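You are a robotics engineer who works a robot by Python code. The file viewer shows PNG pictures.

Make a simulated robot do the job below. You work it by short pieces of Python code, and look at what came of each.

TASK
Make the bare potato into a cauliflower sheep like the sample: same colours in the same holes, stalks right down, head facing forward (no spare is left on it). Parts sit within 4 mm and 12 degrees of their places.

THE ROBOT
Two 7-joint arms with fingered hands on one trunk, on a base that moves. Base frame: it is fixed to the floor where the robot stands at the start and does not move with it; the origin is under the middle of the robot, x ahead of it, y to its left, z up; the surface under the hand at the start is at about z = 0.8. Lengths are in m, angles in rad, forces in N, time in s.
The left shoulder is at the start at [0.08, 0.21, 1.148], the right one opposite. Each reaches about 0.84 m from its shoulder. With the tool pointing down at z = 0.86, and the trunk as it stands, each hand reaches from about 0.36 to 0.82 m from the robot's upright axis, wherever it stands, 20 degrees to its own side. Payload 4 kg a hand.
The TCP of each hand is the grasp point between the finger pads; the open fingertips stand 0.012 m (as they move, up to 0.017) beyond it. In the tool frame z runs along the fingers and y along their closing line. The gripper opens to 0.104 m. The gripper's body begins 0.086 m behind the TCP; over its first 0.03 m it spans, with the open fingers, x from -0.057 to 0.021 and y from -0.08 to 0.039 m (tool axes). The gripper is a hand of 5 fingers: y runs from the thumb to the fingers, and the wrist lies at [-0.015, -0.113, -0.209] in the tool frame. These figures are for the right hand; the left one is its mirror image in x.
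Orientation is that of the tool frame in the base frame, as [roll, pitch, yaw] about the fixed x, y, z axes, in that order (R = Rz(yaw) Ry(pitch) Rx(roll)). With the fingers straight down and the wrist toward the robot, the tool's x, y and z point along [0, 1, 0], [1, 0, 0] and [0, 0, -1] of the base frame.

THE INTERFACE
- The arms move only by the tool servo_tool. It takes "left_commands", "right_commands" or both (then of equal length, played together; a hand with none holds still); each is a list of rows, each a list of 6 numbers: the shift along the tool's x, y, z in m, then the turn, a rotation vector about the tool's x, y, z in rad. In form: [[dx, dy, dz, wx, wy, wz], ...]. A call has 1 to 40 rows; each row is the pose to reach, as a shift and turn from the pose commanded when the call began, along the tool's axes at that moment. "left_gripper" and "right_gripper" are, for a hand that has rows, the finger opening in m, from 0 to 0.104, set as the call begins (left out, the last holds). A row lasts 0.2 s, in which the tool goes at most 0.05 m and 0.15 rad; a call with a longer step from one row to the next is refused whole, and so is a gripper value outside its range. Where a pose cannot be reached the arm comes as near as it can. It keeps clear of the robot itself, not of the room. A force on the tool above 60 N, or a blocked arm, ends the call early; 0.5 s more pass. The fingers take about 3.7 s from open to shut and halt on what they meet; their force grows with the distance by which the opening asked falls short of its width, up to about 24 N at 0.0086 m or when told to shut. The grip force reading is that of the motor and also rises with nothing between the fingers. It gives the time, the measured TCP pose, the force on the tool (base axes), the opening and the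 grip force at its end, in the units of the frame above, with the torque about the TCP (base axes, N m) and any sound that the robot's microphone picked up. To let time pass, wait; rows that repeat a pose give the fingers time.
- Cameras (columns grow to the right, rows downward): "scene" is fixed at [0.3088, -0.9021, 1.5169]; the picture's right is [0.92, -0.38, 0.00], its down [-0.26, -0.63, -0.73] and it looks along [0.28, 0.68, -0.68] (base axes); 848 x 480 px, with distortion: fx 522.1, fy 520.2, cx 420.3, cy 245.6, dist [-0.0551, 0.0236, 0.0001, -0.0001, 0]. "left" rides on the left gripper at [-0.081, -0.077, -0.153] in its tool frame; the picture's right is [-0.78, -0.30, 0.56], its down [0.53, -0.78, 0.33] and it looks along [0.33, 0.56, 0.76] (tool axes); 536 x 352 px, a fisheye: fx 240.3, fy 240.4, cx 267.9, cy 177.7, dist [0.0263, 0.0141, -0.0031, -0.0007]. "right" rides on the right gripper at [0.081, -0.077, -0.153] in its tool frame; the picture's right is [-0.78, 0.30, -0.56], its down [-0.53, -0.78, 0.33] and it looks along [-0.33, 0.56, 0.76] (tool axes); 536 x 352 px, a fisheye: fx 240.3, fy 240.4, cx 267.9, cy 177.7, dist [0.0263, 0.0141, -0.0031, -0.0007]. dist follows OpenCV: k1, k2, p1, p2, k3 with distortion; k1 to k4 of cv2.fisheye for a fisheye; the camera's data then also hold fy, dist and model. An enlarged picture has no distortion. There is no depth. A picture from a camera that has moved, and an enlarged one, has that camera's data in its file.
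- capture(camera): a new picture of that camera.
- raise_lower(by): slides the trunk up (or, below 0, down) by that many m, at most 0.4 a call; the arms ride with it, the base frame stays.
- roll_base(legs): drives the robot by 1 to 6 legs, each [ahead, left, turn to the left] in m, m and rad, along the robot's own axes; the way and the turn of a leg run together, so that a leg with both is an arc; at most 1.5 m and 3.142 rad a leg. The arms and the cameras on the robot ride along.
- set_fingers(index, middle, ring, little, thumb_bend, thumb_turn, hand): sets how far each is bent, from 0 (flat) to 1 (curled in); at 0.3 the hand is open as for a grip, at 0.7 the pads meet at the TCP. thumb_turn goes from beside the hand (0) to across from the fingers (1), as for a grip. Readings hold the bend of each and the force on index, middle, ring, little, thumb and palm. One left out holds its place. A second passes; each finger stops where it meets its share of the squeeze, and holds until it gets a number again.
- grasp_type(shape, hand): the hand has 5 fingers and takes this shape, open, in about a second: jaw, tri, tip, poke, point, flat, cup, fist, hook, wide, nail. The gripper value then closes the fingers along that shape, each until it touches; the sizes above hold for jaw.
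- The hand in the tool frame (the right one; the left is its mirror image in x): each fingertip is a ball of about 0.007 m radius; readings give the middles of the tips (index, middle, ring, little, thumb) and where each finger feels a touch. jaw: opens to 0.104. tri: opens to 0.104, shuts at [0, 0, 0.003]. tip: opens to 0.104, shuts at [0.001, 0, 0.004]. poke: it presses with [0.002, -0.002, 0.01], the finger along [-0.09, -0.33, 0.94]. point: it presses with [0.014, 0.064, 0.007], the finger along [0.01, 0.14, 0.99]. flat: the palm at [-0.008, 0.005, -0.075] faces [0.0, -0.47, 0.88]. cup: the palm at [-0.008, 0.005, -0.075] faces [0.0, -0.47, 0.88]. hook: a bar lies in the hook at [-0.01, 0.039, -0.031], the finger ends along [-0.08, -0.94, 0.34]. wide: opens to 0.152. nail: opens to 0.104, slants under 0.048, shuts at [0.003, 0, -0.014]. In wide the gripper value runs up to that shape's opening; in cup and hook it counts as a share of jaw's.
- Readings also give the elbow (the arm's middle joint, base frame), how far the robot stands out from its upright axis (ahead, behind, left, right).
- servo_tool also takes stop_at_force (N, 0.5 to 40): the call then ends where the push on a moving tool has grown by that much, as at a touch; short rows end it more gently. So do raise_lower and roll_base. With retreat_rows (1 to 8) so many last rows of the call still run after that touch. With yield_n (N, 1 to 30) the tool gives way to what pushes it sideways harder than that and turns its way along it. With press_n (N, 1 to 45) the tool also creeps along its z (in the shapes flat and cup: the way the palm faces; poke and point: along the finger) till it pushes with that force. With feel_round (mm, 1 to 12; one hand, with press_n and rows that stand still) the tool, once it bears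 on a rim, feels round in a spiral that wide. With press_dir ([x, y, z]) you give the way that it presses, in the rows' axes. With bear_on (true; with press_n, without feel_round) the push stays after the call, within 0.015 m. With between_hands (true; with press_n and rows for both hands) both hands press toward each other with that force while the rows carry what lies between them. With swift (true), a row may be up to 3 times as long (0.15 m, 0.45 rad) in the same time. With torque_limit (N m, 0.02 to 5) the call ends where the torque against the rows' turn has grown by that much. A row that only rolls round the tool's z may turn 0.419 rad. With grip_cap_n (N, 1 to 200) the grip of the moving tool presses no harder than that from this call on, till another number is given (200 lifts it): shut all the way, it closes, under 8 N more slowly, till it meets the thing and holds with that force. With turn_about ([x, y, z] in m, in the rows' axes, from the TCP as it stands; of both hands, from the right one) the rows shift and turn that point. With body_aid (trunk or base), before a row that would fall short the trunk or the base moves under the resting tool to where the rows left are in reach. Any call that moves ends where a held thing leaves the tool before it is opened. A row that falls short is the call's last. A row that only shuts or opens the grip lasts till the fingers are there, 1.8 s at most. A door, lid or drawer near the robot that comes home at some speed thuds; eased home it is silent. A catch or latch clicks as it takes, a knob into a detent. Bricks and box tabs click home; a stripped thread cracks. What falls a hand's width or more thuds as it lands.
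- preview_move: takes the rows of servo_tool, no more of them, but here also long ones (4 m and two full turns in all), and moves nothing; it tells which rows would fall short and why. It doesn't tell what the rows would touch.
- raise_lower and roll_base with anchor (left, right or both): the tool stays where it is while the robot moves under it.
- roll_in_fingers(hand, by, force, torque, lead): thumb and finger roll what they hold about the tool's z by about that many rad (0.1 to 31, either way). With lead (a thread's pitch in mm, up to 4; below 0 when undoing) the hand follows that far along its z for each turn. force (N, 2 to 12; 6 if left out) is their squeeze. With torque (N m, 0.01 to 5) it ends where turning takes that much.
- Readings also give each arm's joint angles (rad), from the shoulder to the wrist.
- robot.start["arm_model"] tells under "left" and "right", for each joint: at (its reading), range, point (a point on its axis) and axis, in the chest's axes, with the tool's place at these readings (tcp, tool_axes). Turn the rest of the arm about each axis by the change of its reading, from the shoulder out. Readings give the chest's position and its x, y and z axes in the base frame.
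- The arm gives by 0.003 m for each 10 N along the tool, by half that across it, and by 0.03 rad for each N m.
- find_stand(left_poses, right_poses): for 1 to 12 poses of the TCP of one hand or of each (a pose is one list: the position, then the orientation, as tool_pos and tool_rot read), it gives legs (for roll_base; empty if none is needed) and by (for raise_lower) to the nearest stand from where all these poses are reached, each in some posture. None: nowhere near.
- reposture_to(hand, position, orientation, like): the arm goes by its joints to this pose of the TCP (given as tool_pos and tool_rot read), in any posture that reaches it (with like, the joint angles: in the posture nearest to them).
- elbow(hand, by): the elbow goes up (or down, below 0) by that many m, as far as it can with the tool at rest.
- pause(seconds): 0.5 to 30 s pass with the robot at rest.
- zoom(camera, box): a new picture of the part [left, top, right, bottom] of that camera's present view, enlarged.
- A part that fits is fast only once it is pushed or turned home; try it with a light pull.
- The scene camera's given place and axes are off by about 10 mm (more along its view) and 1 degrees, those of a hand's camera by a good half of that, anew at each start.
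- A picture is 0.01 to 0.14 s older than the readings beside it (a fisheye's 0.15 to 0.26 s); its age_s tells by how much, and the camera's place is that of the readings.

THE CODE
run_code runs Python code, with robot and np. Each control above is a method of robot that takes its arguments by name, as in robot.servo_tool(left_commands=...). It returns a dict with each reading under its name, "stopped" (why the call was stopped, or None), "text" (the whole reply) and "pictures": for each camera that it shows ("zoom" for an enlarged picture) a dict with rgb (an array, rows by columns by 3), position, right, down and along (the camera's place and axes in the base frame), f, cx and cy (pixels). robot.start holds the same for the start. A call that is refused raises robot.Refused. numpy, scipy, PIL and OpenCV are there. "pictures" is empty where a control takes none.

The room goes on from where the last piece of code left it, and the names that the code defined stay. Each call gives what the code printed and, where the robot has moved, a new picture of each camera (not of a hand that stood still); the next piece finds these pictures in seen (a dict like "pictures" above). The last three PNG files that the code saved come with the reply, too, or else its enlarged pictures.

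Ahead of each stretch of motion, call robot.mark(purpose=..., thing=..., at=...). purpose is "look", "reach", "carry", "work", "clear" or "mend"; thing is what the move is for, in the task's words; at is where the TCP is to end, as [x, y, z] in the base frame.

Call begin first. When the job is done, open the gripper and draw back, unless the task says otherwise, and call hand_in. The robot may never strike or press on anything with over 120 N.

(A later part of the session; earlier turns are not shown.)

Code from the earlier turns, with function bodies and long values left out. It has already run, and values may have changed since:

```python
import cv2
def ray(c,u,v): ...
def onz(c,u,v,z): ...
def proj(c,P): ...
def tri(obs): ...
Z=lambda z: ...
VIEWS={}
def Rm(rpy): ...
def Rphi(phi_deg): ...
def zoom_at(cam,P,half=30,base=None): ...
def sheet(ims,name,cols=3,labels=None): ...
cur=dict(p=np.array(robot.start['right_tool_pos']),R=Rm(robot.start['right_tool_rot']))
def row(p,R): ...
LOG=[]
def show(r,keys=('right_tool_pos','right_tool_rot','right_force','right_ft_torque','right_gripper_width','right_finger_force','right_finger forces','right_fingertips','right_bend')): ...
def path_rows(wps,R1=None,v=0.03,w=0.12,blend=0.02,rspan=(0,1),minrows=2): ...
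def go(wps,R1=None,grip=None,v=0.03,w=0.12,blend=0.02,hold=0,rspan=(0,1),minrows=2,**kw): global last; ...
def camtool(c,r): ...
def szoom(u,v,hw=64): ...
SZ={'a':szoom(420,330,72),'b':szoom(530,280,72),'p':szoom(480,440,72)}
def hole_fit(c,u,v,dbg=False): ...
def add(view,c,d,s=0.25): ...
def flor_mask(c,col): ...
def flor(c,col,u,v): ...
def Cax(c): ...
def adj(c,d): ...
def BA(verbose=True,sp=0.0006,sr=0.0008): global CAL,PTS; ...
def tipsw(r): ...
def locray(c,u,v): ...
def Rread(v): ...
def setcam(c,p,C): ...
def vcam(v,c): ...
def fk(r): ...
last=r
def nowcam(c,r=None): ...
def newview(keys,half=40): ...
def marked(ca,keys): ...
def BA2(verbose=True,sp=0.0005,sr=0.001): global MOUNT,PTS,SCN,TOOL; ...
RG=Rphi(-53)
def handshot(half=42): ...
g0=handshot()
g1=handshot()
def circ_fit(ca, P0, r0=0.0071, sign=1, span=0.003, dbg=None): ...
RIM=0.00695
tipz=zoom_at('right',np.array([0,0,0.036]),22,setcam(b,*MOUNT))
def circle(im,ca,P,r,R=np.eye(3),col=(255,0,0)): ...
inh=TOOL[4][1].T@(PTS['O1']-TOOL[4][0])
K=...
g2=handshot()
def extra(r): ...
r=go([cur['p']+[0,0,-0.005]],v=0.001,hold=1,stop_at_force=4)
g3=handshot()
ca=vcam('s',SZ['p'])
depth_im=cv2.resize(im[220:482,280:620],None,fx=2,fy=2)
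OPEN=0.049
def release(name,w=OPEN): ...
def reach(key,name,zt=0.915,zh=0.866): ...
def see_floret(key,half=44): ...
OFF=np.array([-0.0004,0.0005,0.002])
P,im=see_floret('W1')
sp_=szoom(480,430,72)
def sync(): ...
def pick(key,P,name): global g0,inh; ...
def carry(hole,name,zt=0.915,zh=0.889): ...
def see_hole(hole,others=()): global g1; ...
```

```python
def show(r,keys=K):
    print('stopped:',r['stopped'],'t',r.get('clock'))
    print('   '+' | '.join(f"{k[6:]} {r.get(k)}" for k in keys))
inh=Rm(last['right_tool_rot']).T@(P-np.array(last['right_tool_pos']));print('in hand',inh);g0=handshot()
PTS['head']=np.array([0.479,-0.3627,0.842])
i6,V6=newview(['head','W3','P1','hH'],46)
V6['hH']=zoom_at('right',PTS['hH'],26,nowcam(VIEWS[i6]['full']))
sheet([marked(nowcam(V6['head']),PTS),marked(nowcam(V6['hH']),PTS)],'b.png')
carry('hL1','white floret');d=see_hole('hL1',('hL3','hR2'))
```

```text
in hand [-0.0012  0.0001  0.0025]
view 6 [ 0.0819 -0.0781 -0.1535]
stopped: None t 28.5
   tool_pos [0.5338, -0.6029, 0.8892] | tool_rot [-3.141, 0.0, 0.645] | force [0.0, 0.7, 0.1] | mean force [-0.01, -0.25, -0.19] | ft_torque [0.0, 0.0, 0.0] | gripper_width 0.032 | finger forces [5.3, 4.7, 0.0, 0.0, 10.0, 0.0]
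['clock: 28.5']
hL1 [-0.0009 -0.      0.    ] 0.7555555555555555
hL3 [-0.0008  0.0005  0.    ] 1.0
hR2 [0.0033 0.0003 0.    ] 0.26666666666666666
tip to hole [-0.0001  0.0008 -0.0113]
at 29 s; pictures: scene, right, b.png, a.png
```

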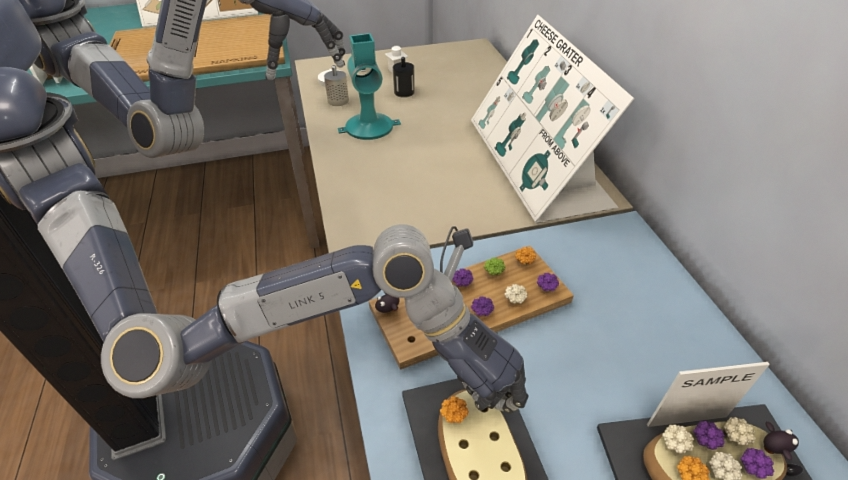

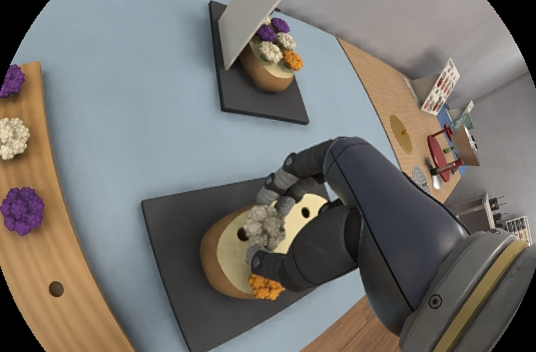

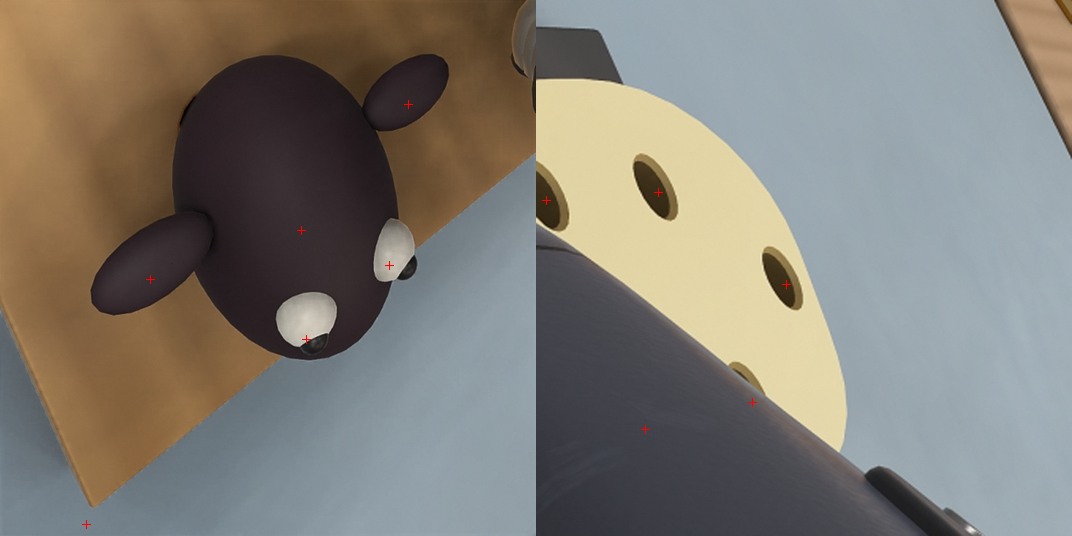

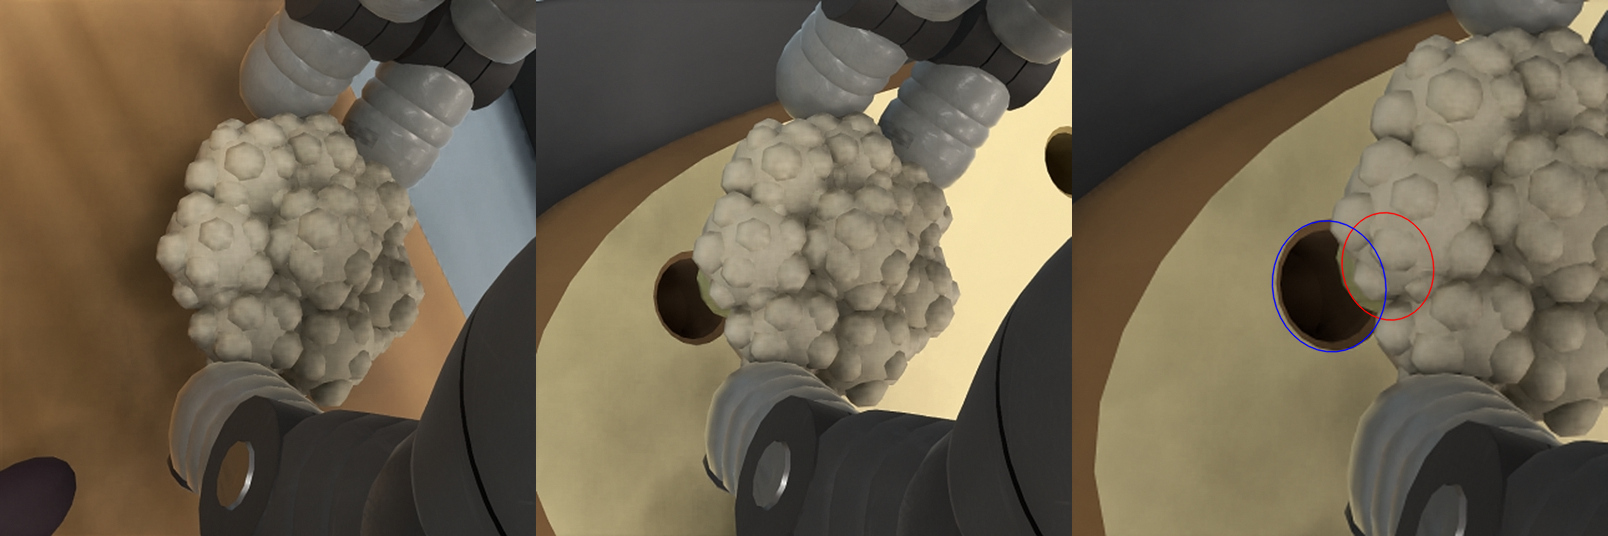

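```python
def insert(d,name,zc=0.863,F=4):
    sync();p0=cur['p'].copy();zt=zc+inh[2]
    robot.mark(purpose='carry',thing=name,at=[p0[0]+d[0],p0[1]+d[1],zt])
    zs=list(np.linspace(p0[2],zt+0.003,int(np.ceil((p0[2]-zt-0.003)/0.0045))+1)[1:])+[zt+0.001,zt-0.0005,zt-0.002,zt-0.0035,zt-0.005,zt-0.005]
    rows=[[float(x) for x in cur['R'].T@np.array([d[0],d[1],z-p0[2]])]+[0,0,0] for z in zs]
    global last
    r=robot.servo_tool(right_commands=rows,stop_at_force=F);last=r;LOG.append(r);sync();show(r,K);extra(r)
    print('depth error',r['right_tool_pos'][2]-zt)
    return r['right_tool_pos'][2]<zt+0.0018
def potato_pic(name='b.png'):
    c=szoom(480,436,72);sheet([marked(vcam('s',c),[PTS[k]+[0,0,0.015] for k in ('hR1','hL1','hR2','hL2','hR3','hL3')])],name);return c
if insert(d,'white floret'):
    g2=handshot()
    release('white floret');reach('W3','white floret',zh=0.875)
    P,im=see_floret('W3');sheet([g2,im],'a.png');potato_pic()
else: sheet([g1,handshot()],'a.png')
```

```text
stopped: stopped in row 10 (right hand): the force on the tool changed by as much as was asked; the commanded pose now lies on the row's line, as far along as the tool got t 31.0
   tool_pos [0.533, -0.6024, 0.865] | tool_rot [-3.141, 0.0, 0.644] | force [-0.9, -0.8, 0.8] | mean force None | ft_torque [-0.03, 0.05, 0.0] | gripper_width 0.0317 | finger forces [5.4, 5.2, 0.1, 0.0, 9.8, 0.0]
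['clock: 31.0', "stopped in row 10 (right hand): the force on the tool changed by as much as was asked; the commanded pose now lies on the row's line, as far along as the tool got"]
depth error -0.0004658863037229066
stopped: None t 32.9
   tool_pos [0.5337, -0.6017, 0.865] | force [0.2, 1.7, -0.6] | gripper_width 0.0484 | finger forces [0.1, 0.0, 0.0, 0.0, 0.1, 0.0]
stopped: None t 36.3
   tool_pos [0.5597, -0.3584, 0.8756] | tool_rot [-3.139, 0.0, 0.644] | force [0.0, 0.4, 0.3] | mean force [0.02, -0.52, -0.33] | ft_torque [0.01, -0.02, -0.01] | gripper_width 0.0484 | finger forces [0.0, 0.0, 0.1, 0.0, 0.0, 0.0]
['clock: 36.3']
W3 seen at [ 0.5591 -0.3607  0.8371] diff [ 0.0008 -0.0002  0.    ]
at 36 s; pictures: scene, right, a.png, b.png
```

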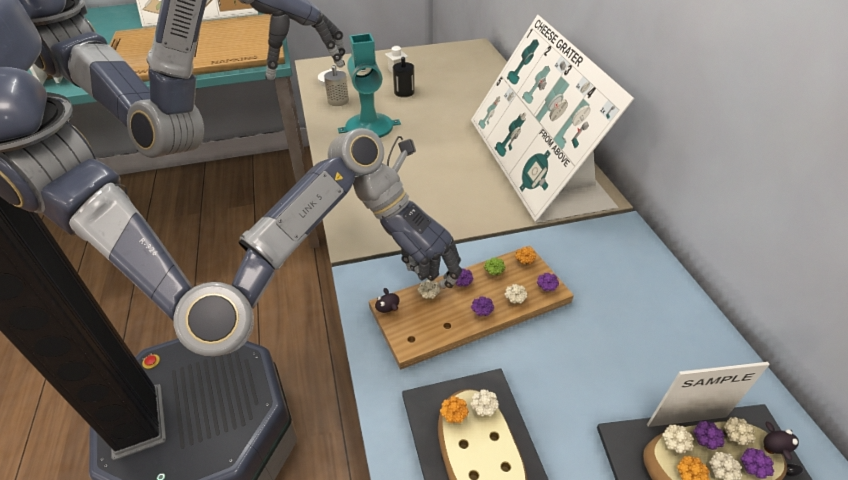

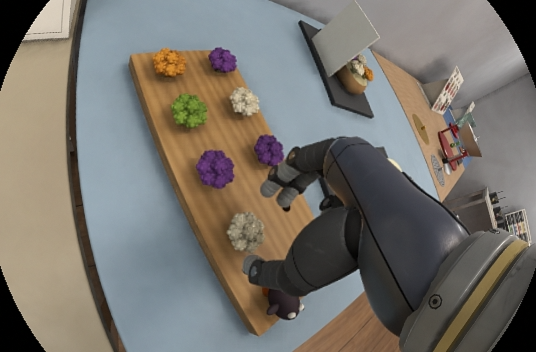

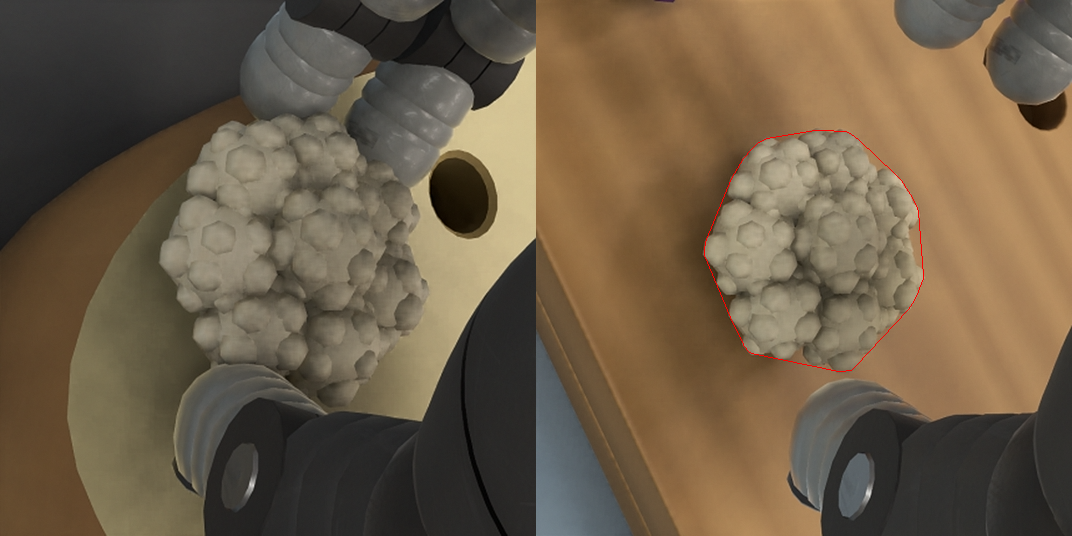

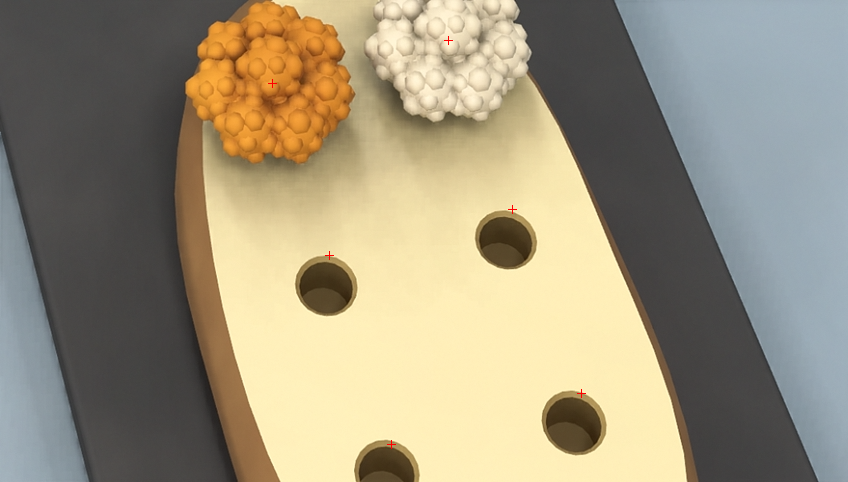

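```python
i7,V7=newview(['head'],30)
sheet([marked(nowcam(V7['head']),PTS)],'b.png')
if pick('W3',P,'white floret'):
    carry('hR2','white floret',zt=0.925,zh=0.89);d=see_hole('hR2',('hL2',))
```

```text
view 7 [ 0.0819 -0.0776 -0.1538]
stopped: None t 39.4
   tool_pos [0.5589, -0.3616, 0.839] | tool_rot [-3.139, 0.0, 0.644] | force [0.7, 0.4, -0.1] | mean force [0.09, -0.5, 0.05] | ft_torque [-0.01, -0.03, 0.01] | gripper_width 0.0317 | finger forces [4.8, 5.2, 0.0, 0.0, 10.0, 0.1] | fingertips [[0.0089, 0.0204, 0.0039], [-0.0091, 0.0217, 0.0034], [-0.024, -0.0074, -0.0625], [-0.0364, -0.0073, -0.0694], [0.0005, -0.0239, 0.0031]] | touch [[0.0063, 0.0174, 0.0038], [-0.0066, 0.0175, 0.0041], None, None, [0.0008, -0.0191, 0.0021]]
['clock: 39.4']
in hand [ 0.0007 -0.0005  0.0019]
stopped: None t 44.1
   tool_pos [0.4841, -0.6403, 0.8904] | tool_rot [-3.139, 0.0, 0.644] | force [0.4, 0.4, 0.5] | mean force [0.07, 0.1, -0.16] | ft_torque [0.0, -0.03, 0.02] | gripper_width 0.0317 | finger forces [4.8, 5.1, 0.0, 0.1, 9.9, 0.0]
['clock: 44.1']
hR2 [-0.0004 -0.0002  0.    ] 0.8333333333333334
hL2 [-0.0006 -0.0003  0.    ] 1.0
tip to hole [-0.0005  0.0006 -0.0132]
at 44 s; pictures: scene, right, b.png, a.png
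```

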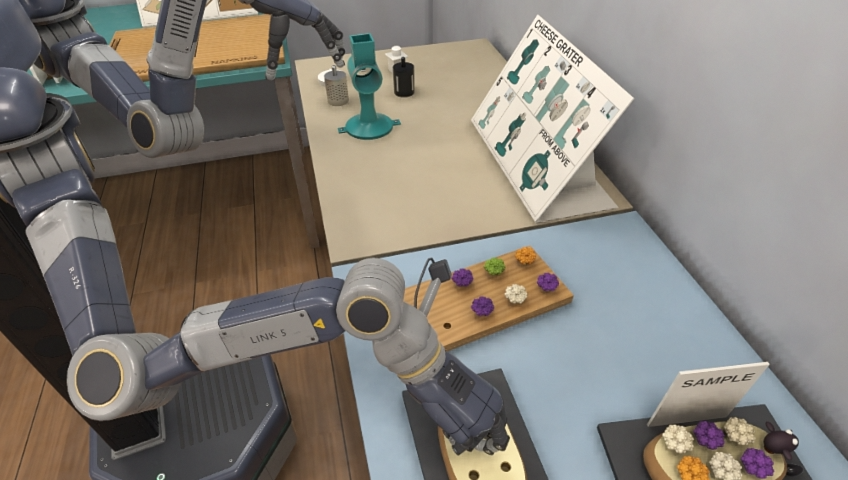

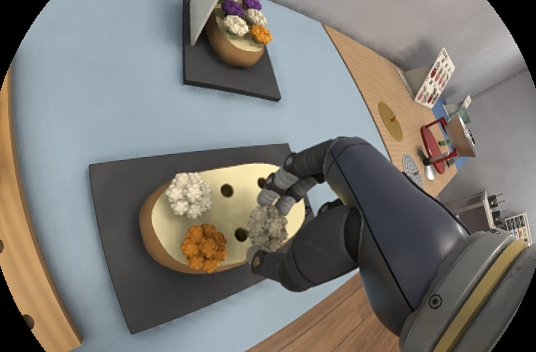

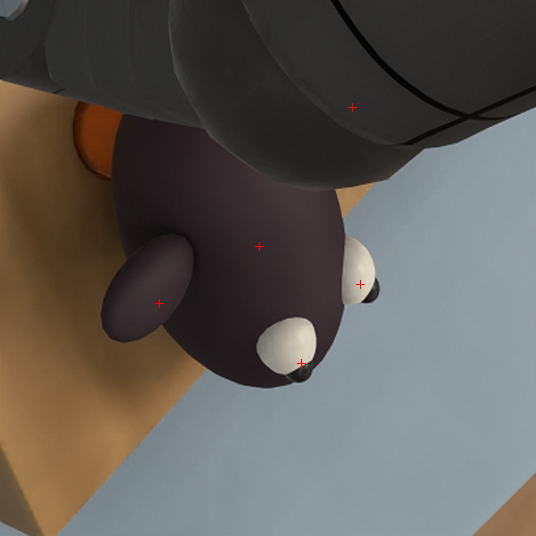

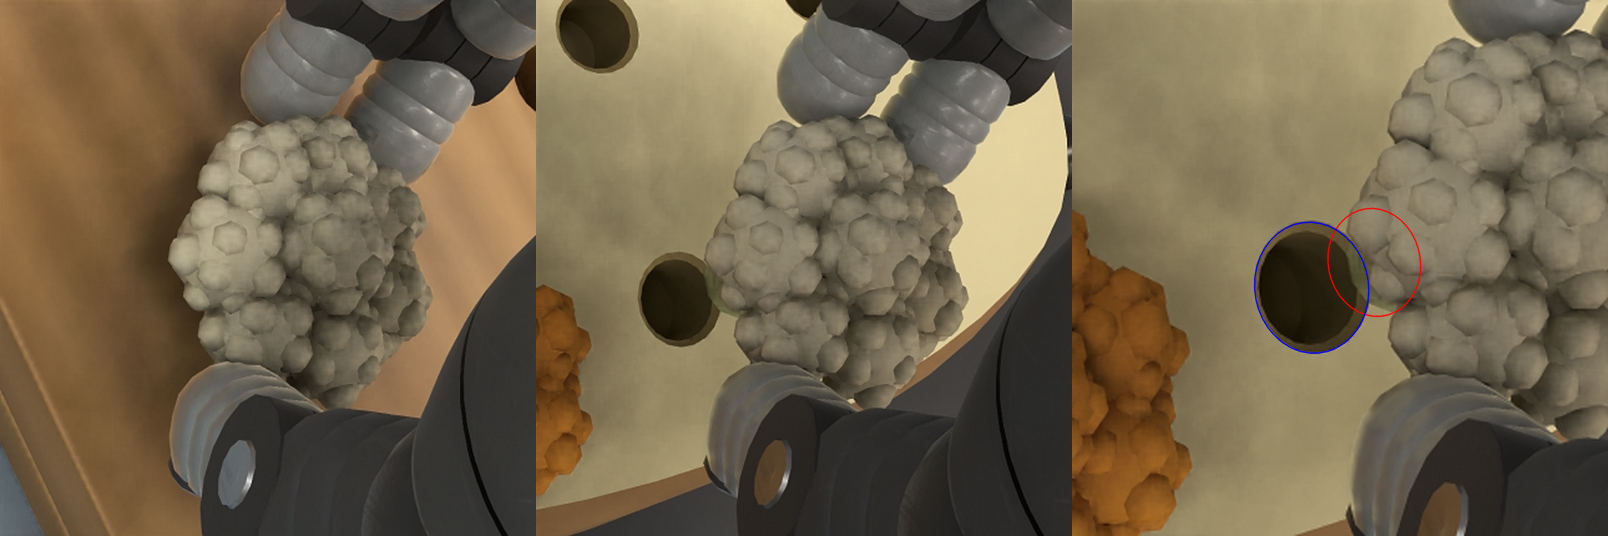

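```python
def fix_inh(d,new):
    global inh
    d=d+Rm(last['right_tool_rot'])@(inh-np.array(new));inh=np.array(new);print('d',d);return d
zs8=Z(robot.zoom(camera='right',box=[212,0,278,60]));sheet([zs8],'c.png')
d=fix_inh(d,[-0.0004,0.0005,0.0019])
if insert(d,'white floret'):
    g2=handshot()
    release('white floret');reach('P1','purple floret',zh=0.875)
    P,im=see_floret('P1');sheet([g2,im],'a.png');potato_pic()
else: sheet([g1,handshot()],'a.png')
```

```text
d [-0.0003  0.0021 -0.0131]
stopped: stopped in row 10 (right hand): the force on the tool changed by as much as was asked; the commanded pose now lies on the row's line, as far along as the tool got t 46.6
   tool_pos [0.4843, -0.6389, 0.8664] | tool_rot [-3.139, -0.002, 0.644] | force [-0.3, 0.2, 2.5] | mean force None | ft_torque [0.02, -0.03, 0.03] | gripper_width 0.0323 | finger forces [5.4, 5.2, 0.0, 0.1, 11.0, 0.1]
['clock: 46.6', "stopped in row 10 (right hand): the force on the tool changed by as much as was asked; the commanded pose now lies on the row's line, as far along as the tool got"]
depth error 0.0014999999999999458
stopped: None t 48.4
   tool_pos [0.4843, -0.6391, 0.8659] | force [-0.1, 0.0, -0.3] | gripper_width 0.0479 | finger forces [0.0, 0.0, 0.0, 0.1, 0.1, 0.1]
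stopped: None t 51.9
   tool_pos [0.6233, -0.4313, 0.8743] | tool_rot [-3.141, -0.002, 0.644] | force [0.2, -0.6, -0.1] | mean force [-0.32, 0.53, -0.12] | ft_torque [0.0, -0.02, -0.02] | gripper_width 0.0479 | finger forces [0.1, 0.1, 0.1, 0.0, 0.0, 0.0]
['clock: 51.9']
P1 seen at [ 0.6232 -0.4328  0.8371] diff [-0.0014 -0.0007  0.    ]
at 52 s; pictures: scene, right, c.png, a.png, b.png
```

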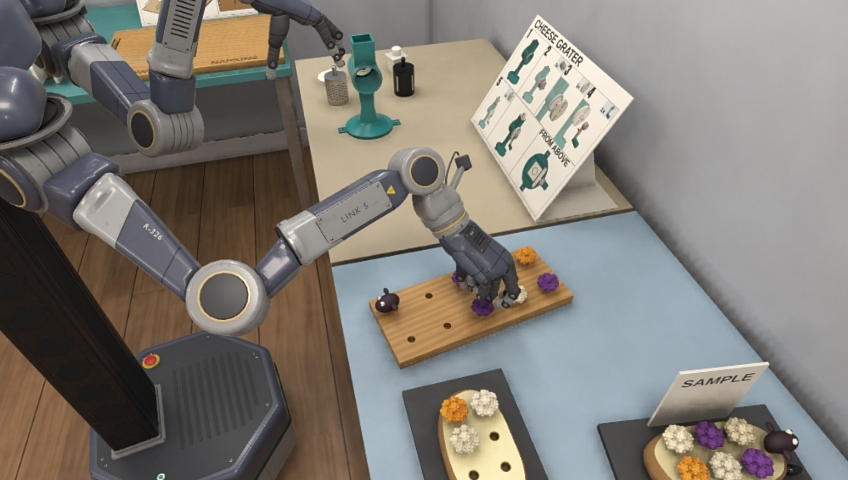

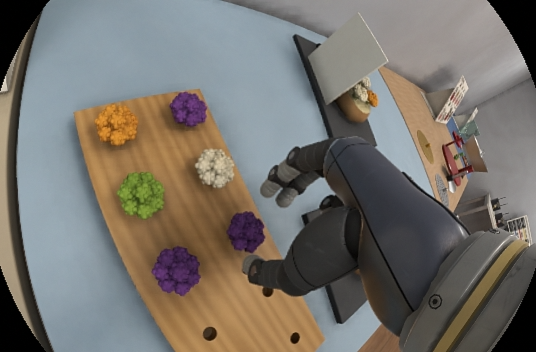

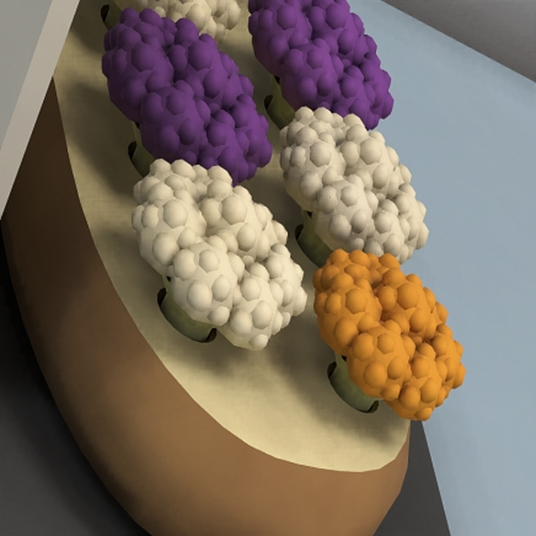

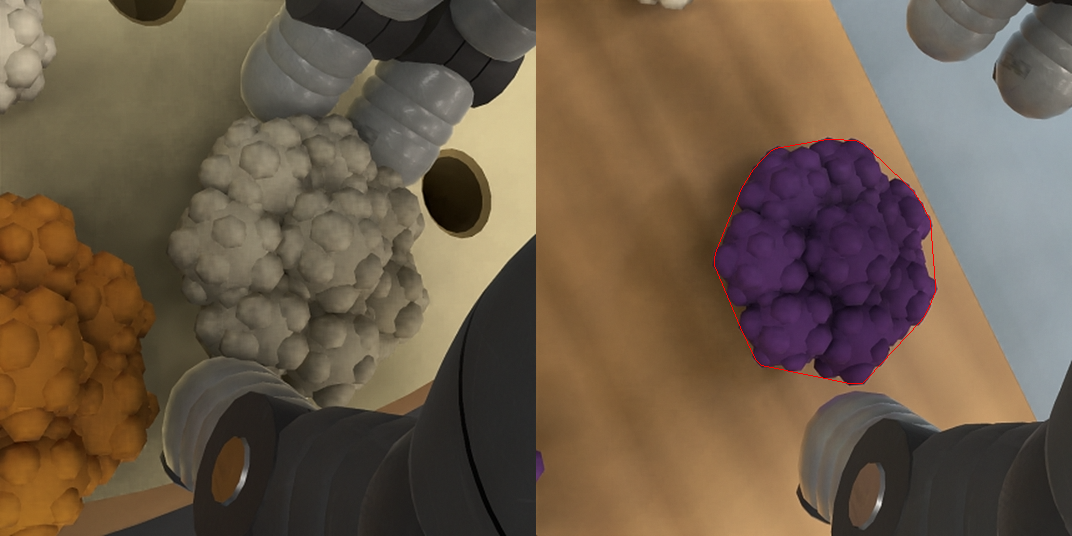

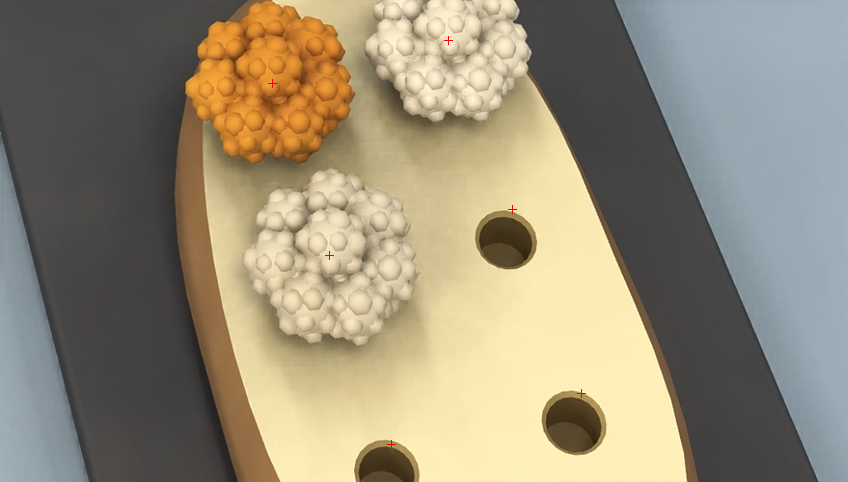

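```python
if pick('P1',P,'purple floret'):
    carry('hL2','purple floret',zt=0.925,zh=0.89);d=see_hole('hL2',('hH',))
```

```text
stopped: None t 54.9
   tool_pos [0.6237, -0.4327, 0.8387] | tool_rot [-3.139, 0.001, 0.644] | force [-0.7, 0.8, -0.5] | mean force [-0.1, -0.19, -0.13] | ft_torque [0.04, 0.0, 0.03] | gripper_width 0.0294 | finger forces [5.3, 5.1, 0.0, 0.0, 10.8, 0.0] | fingertips [[0.0092, 0.021, 0.0038], [-0.0083, 0.021, 0.0038], [-0.024, -0.0066, -0.062], [-0.0361, -0.0066, -0.0683], [0.0005, -0.0236, 0.0028]] | touch [[0.0068, 0.0178, 0.0038], [-0.0081, 0.016, 0.0038], None, None, [0.0012, -0.0188, 0.0025]]
['clock: 54.9']
in hand [-0.0005 -0.0002  0.0016]
stopped: None t 59.2
   tool_pos [0.5264, -0.6466, 0.8894] | tool_rot [-3.139, 0.002, 0.644] | force [0.0, 0.4, 0.2] | mean force [-0.05, -0.01, 0.16] | ft_torque [-0.04, 0.0, 0.0] | gripper_width 0.0292 | finger forces [6.9, 5.9, 0.0, 0.0, 11.6, 0.0]
['clock: 59.2']
hL2 [-0.0021  0.0005  0.    ] 0.8222222222222222
hH [ 0.0019 -0.0021  0.    ] 0.17777777777777778
tip to hole [-0.0011  0.0018 -0.0125]
at 59 s; pictures: scene, right, a.png
```

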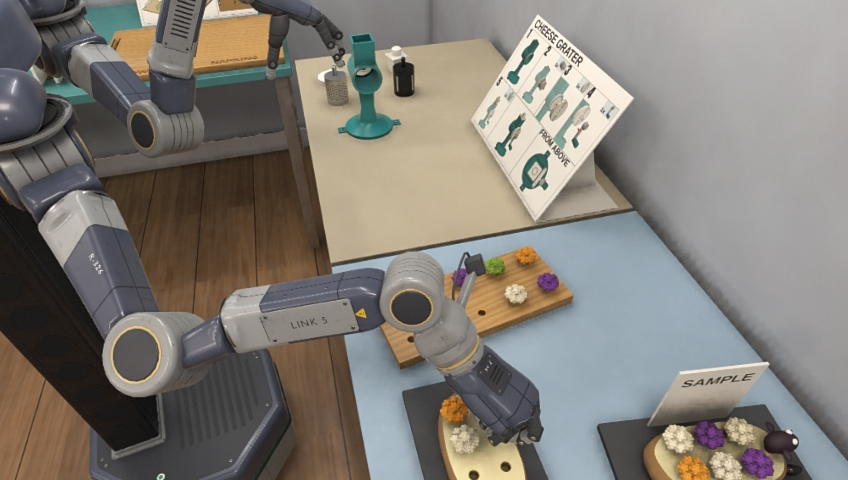

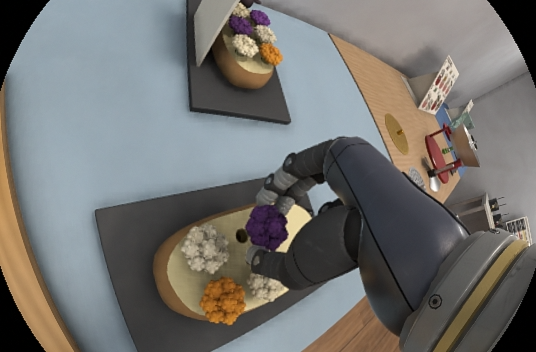

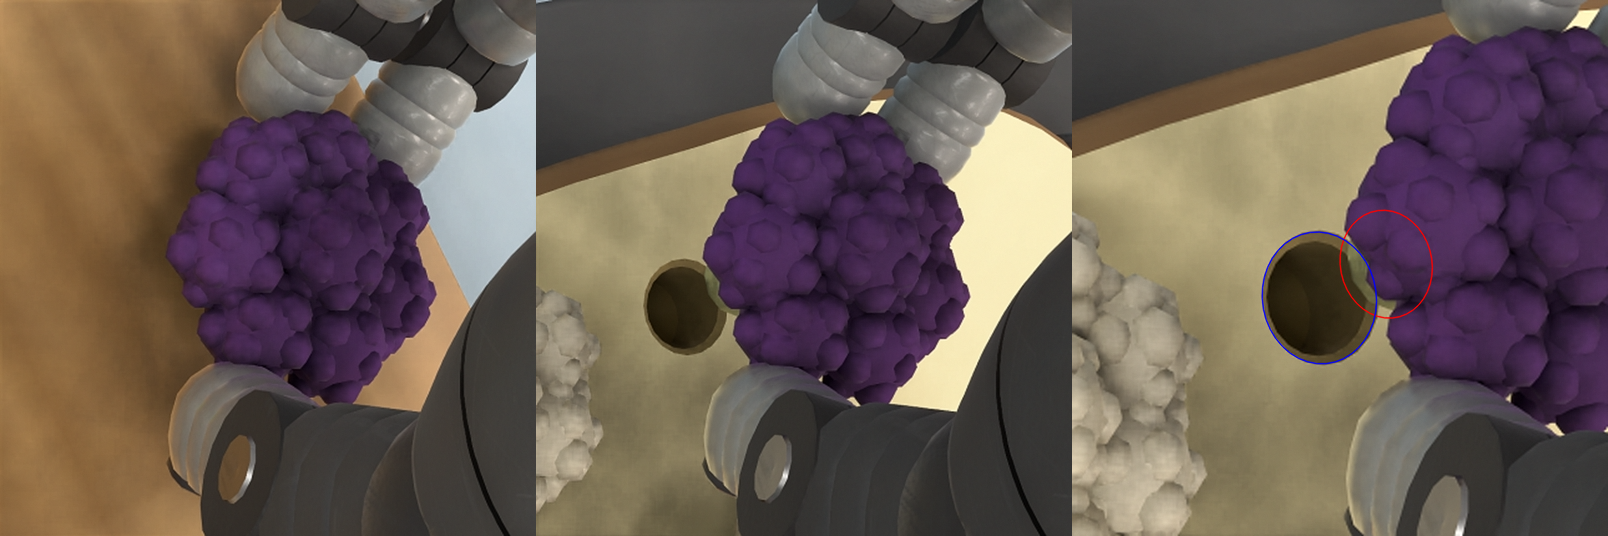

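```python
d=fix_inh(d,[-0.0006,0.0002,0.0019])
if insert(d,'purple floret',zc=0.8635):
    g2=handshot(52)
    release('purple floret',0.042);reach('P3','purple floret',zh=0.875)
    P,im=see_floret('P3');sheet([g2,im],'a.png');potato_pic()
else: sheet([g1,handshot()],'a.png')
```

```text
d [-0.0012  0.0021 -0.0122]
stopped: stopped in row 11 (right hand): the force on the tool changed by as much as was asked; the commanded pose now lies on the row's line, as far along as the tool got t 61.9
   tool_pos [0.5273, -0.6455, 0.8638] | tool_rot [-3.139, 0.002, 0.644] | force [-0.7, -0.9, 0.5] | mean force None | ft_torque [-0.02, 0.01, 0.01] | gripper_width 0.0301 | finger forces [6.8, 7.0, 0.0, 0.0, 11.9, 0.1]
['clock: 61.9', "stopped in row 11 (right hand): the force on the tool changed by as much as was asked; the commanded pose now lies on the row's line, as far along as the tool got"]
depth error -0.0016000000000000458
stopped: None t 63.5
   tool_pos [0.5277, -0.6451, 0.8636] | force [0.1, 0.7, 0.7] | gripper_width 0.0415 | finger forces [0.1, 0.0, 0.1, 0.0, 0.0, 0.0]
stopped: None t 67.4
   tool_pos [0.6238, -0.3571, 0.8743] | tool_rot [-3.141, 0.001, 0.644] | force [-0.3, -0.2, -0.3] | mean force [-0.12, 0.06, -0.42] | ft_torque [0.02, 0.02, 0.02] | gripper_width 0.0415 | finger forces [0.0, 0.0, 0.0, 0.0, 0.0, 0.0]
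['clock: 67.4']
P3 seen at [ 0.6227 -0.3612  0.8371] diff [-0.0009 -0.0016  0.    ]
at 67 s; pictures: scene, right, a.png, b.png
```

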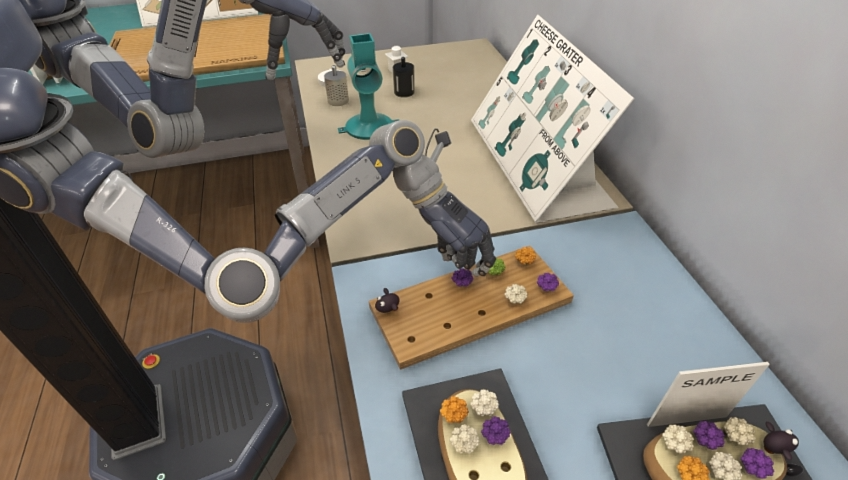

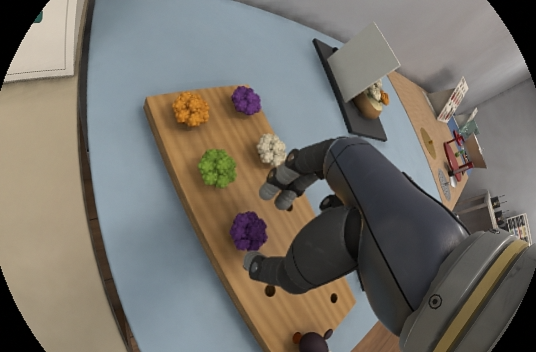

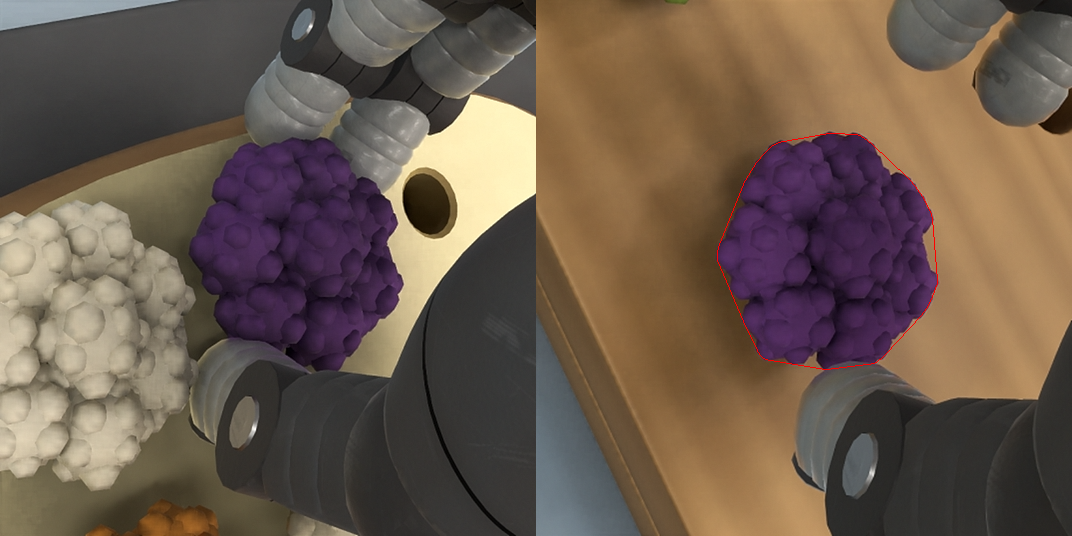

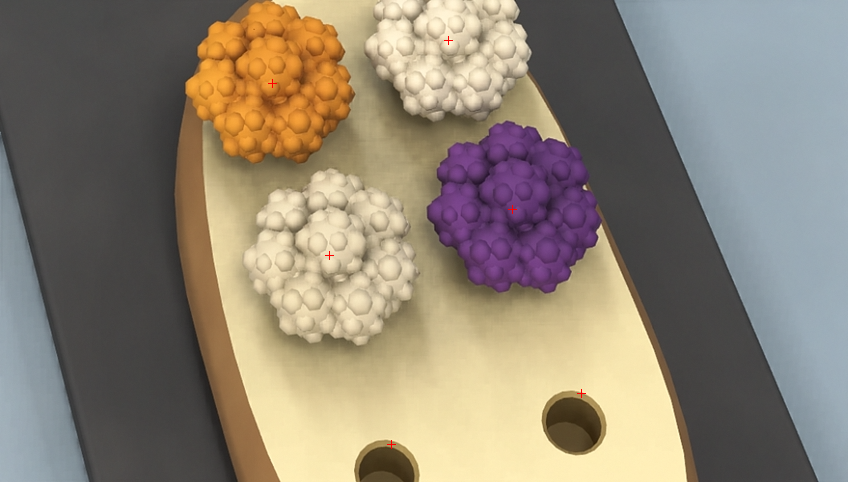

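```python
def pick(key,P,name,w=None):
    global inh,g0
    sync();p=P-RG@OFF
    robot.mark(purpose='reach',thing=name,at=p.tolist())
    r=go([np.r_[p[:2],0.858],p],RG,v=0.012,grip=w,blend=0.006)
    if r['stopped']: show(r,K);return False
    r=go([p],grip=0.0,grip_cap_n=12,minrows=4);show(r,K+('right_fingertips','right_touch'));extra(r)
    inh=Rm(r['right_tool_rot']).T@(P-np.array(r['right_tool_pos']));print('in hand',inh)
    g0=handshot();f=r['right_finger forces']
    return (not r['stopped']) and min(f[0],f[1])>2 and 0.027<r['right_gripper_width']<0.038
if pick('P3',P+[0,0.0005,0],'purple floret',OPEN):
    carry('hR3','purple floret',zt=0.925,zh=0.892);d=see_hole('hR3',('hL3',))
```

```text
stopped: None t 70.4
   tool_pos [0.6235, -0.3607, 0.8371] | tool_rot [-3.141, 0.003, 0.644] | force [0.3, 0.9, -0.1] | mean force [-0.04, -0.15, 0.1] | ft_torque [0.0, -0.01, 0.01] | gripper_width 0.0295 | finger forces [6.5, 4.9, 0.0, 0.0, 11.6, 0.0] | fingertips [[0.0089, 0.0204, 0.0036], [-0.0094, 0.0199, 0.0034], [-0.0238, -0.0072, -0.0635], [-0.0359, -0.0065, -0.067], [-0.0002, -0.025, 0.0034]] | touch [[0.0074, 0.0157, 0.0031], [-0.0073, 0.0157, 0.003], None, None, [0.0007, -0.0193, 0.0026]]
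['clock: 70.4']
in hand [-0.0006 -0.0005 -0.    ]
stopped: None t 75.7
   tool_pos [0.4778, -0.6831, 0.8905] | tool_rot [-3.141, 0.001, 0.644] | force [0.5, 0.3, 0.0] | mean force [-0.31, -0.43, -0.55] | ft_torque [0.0, 0.01, -0.02] | gripper_width 0.0287 | finger forces [6.5, 5.4, 0.1, 0.0, 11.5, 0.0]
['clock: 75.7']
hR3 [-0.001   0.0006  0.    ] 0.9
hL3 [-0.0016  0.0005  0.    ] 0.9777777777777777
tip to hole [-0.0009  0.0025 -0.0151]
at 76 s; pictures: scene, right, a.png
```

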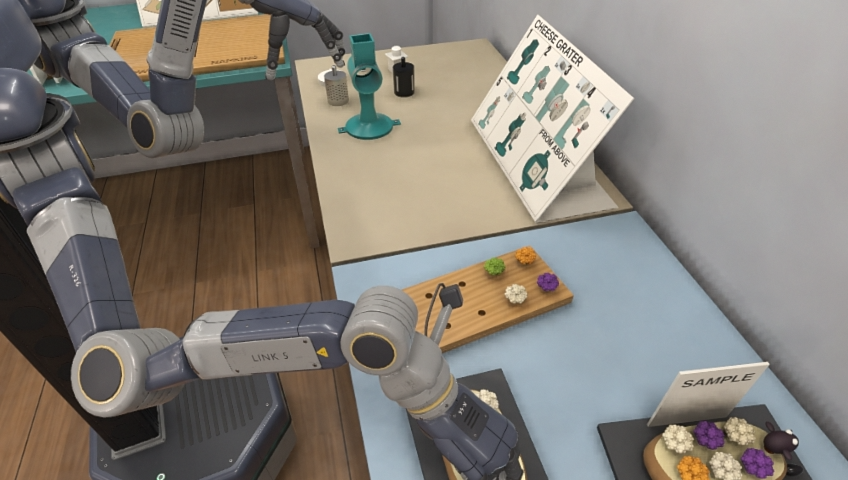

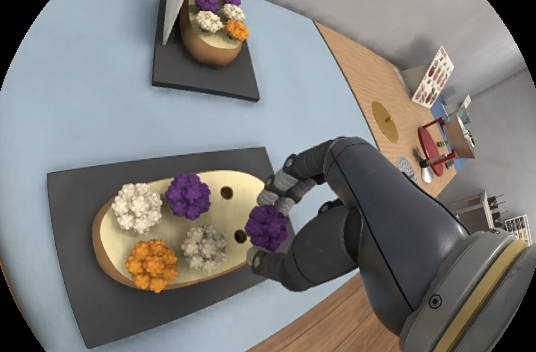

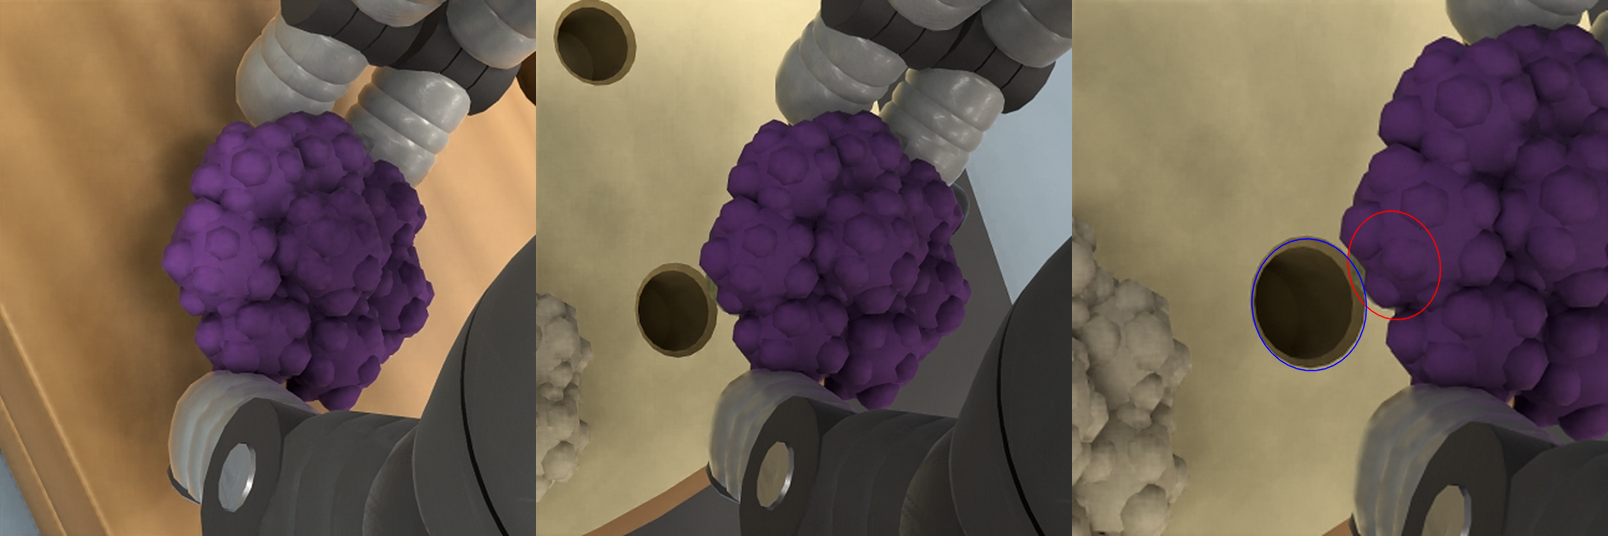

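```python
def tipview(cands,name='a.png'):
    b=robot.capture(camera='right')['pictures']['right']
    tz=zoom_at('right',np.array([0,0,0.036]),22,setcam(b,*MOUNT));out=[]
    for src,cs in ((tipz,[[-0.0005,0.001,0.0016]]),(tz,[]),(tz,cands)):
        c=setcam(src,*MOUNT);c['rgb']=cv2.resize(src['rgb'][200:350,220:370],None,fx=4,fy=4,interpolation=cv2.INTER_CUBIC)
        c['f']*=4;c['cx']=(c['cx']-220)*4+1.5;c['cy']=(c['cy']-200)*4+1.5
        for q,col in zip(cs,[(255,0,0),(0,255,255),(255,255,0)]): circle(c['rgb'],c,np.array(q)+[0,0,0.027],0.0053,col=col)
        out.append(c['rgb'])
    sheet(out,name)
tipview([inh,[-0.0003,0.0008,0.0005]])
```

```text
at 76 s; pictures: a.png
```

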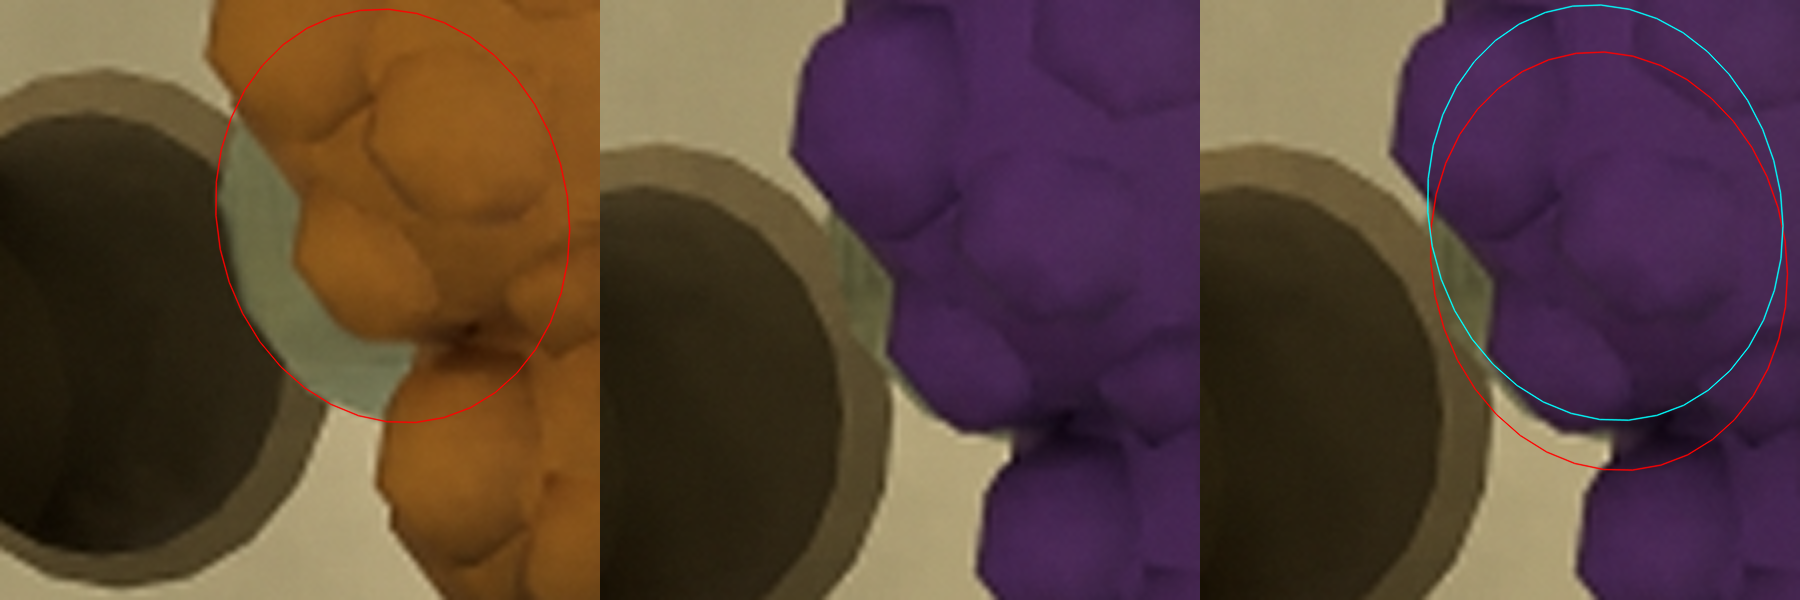

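```python
d=fix_inh(d,[-0.0003,0.0002,0.0005])+[0.0003,-0.0002,0]
if insert(d,'purple floret',zc=0.8637):
    g2=handshot(52)
    release('purple floret');reach('W2','white floret',zh=0.875)
    P,im=see_floret('W2');sheet([g2,im],'a.png');potato_pic()
else: sheet([g1,handshot()],'a.png')
```

```text
d [-0.0016  0.0028 -0.0146]
stopped: None t 78.3
   tool_pos [0.4766, -0.6802, 0.8636] | tool_rot [3.14, 0.001, 0.644] | force [-0.9, -2.2, 3.8] | mean force None | ft_torque [-0.03, 0.02, 0.01] | gripper_width 0.0286 | finger forces [6.9, 4.9, 0.1, 0.0, 11.3, 0.0]
['clock: 78.3']
depth error -0.0005999999999999339
stopped: None t 80.0
   tool_pos [0.477, -0.6805, 0.8609] | force [-0.8, -0.1, -0.4] | gripper_width 0.0482 | finger forces [0.0, 0.1, 0.0, 0.0, 0.0, 0.0]
stopped: None t 84.1
   tool_pos [0.6906, -0.4319, 0.8722] | tool_rot [-3.141, 0.001, 0.644] | force [-0.5, -0.7, 0.3] | mean force [-0.28, 0.11, -0.19] | ft_torque [0.0, 0.02, -0.01] | gripper_width 0.0482 | finger forces [0.0, 0.0, 0.1, 0.0, 0.1, 0.1]
['clock: 84.1']
W2 seen at [ 0.689  -0.4345  0.8372] diff [-0.0012 -0.0033  0.    ]
at 84 s; pictures: scene, right, a.png, b.png
```

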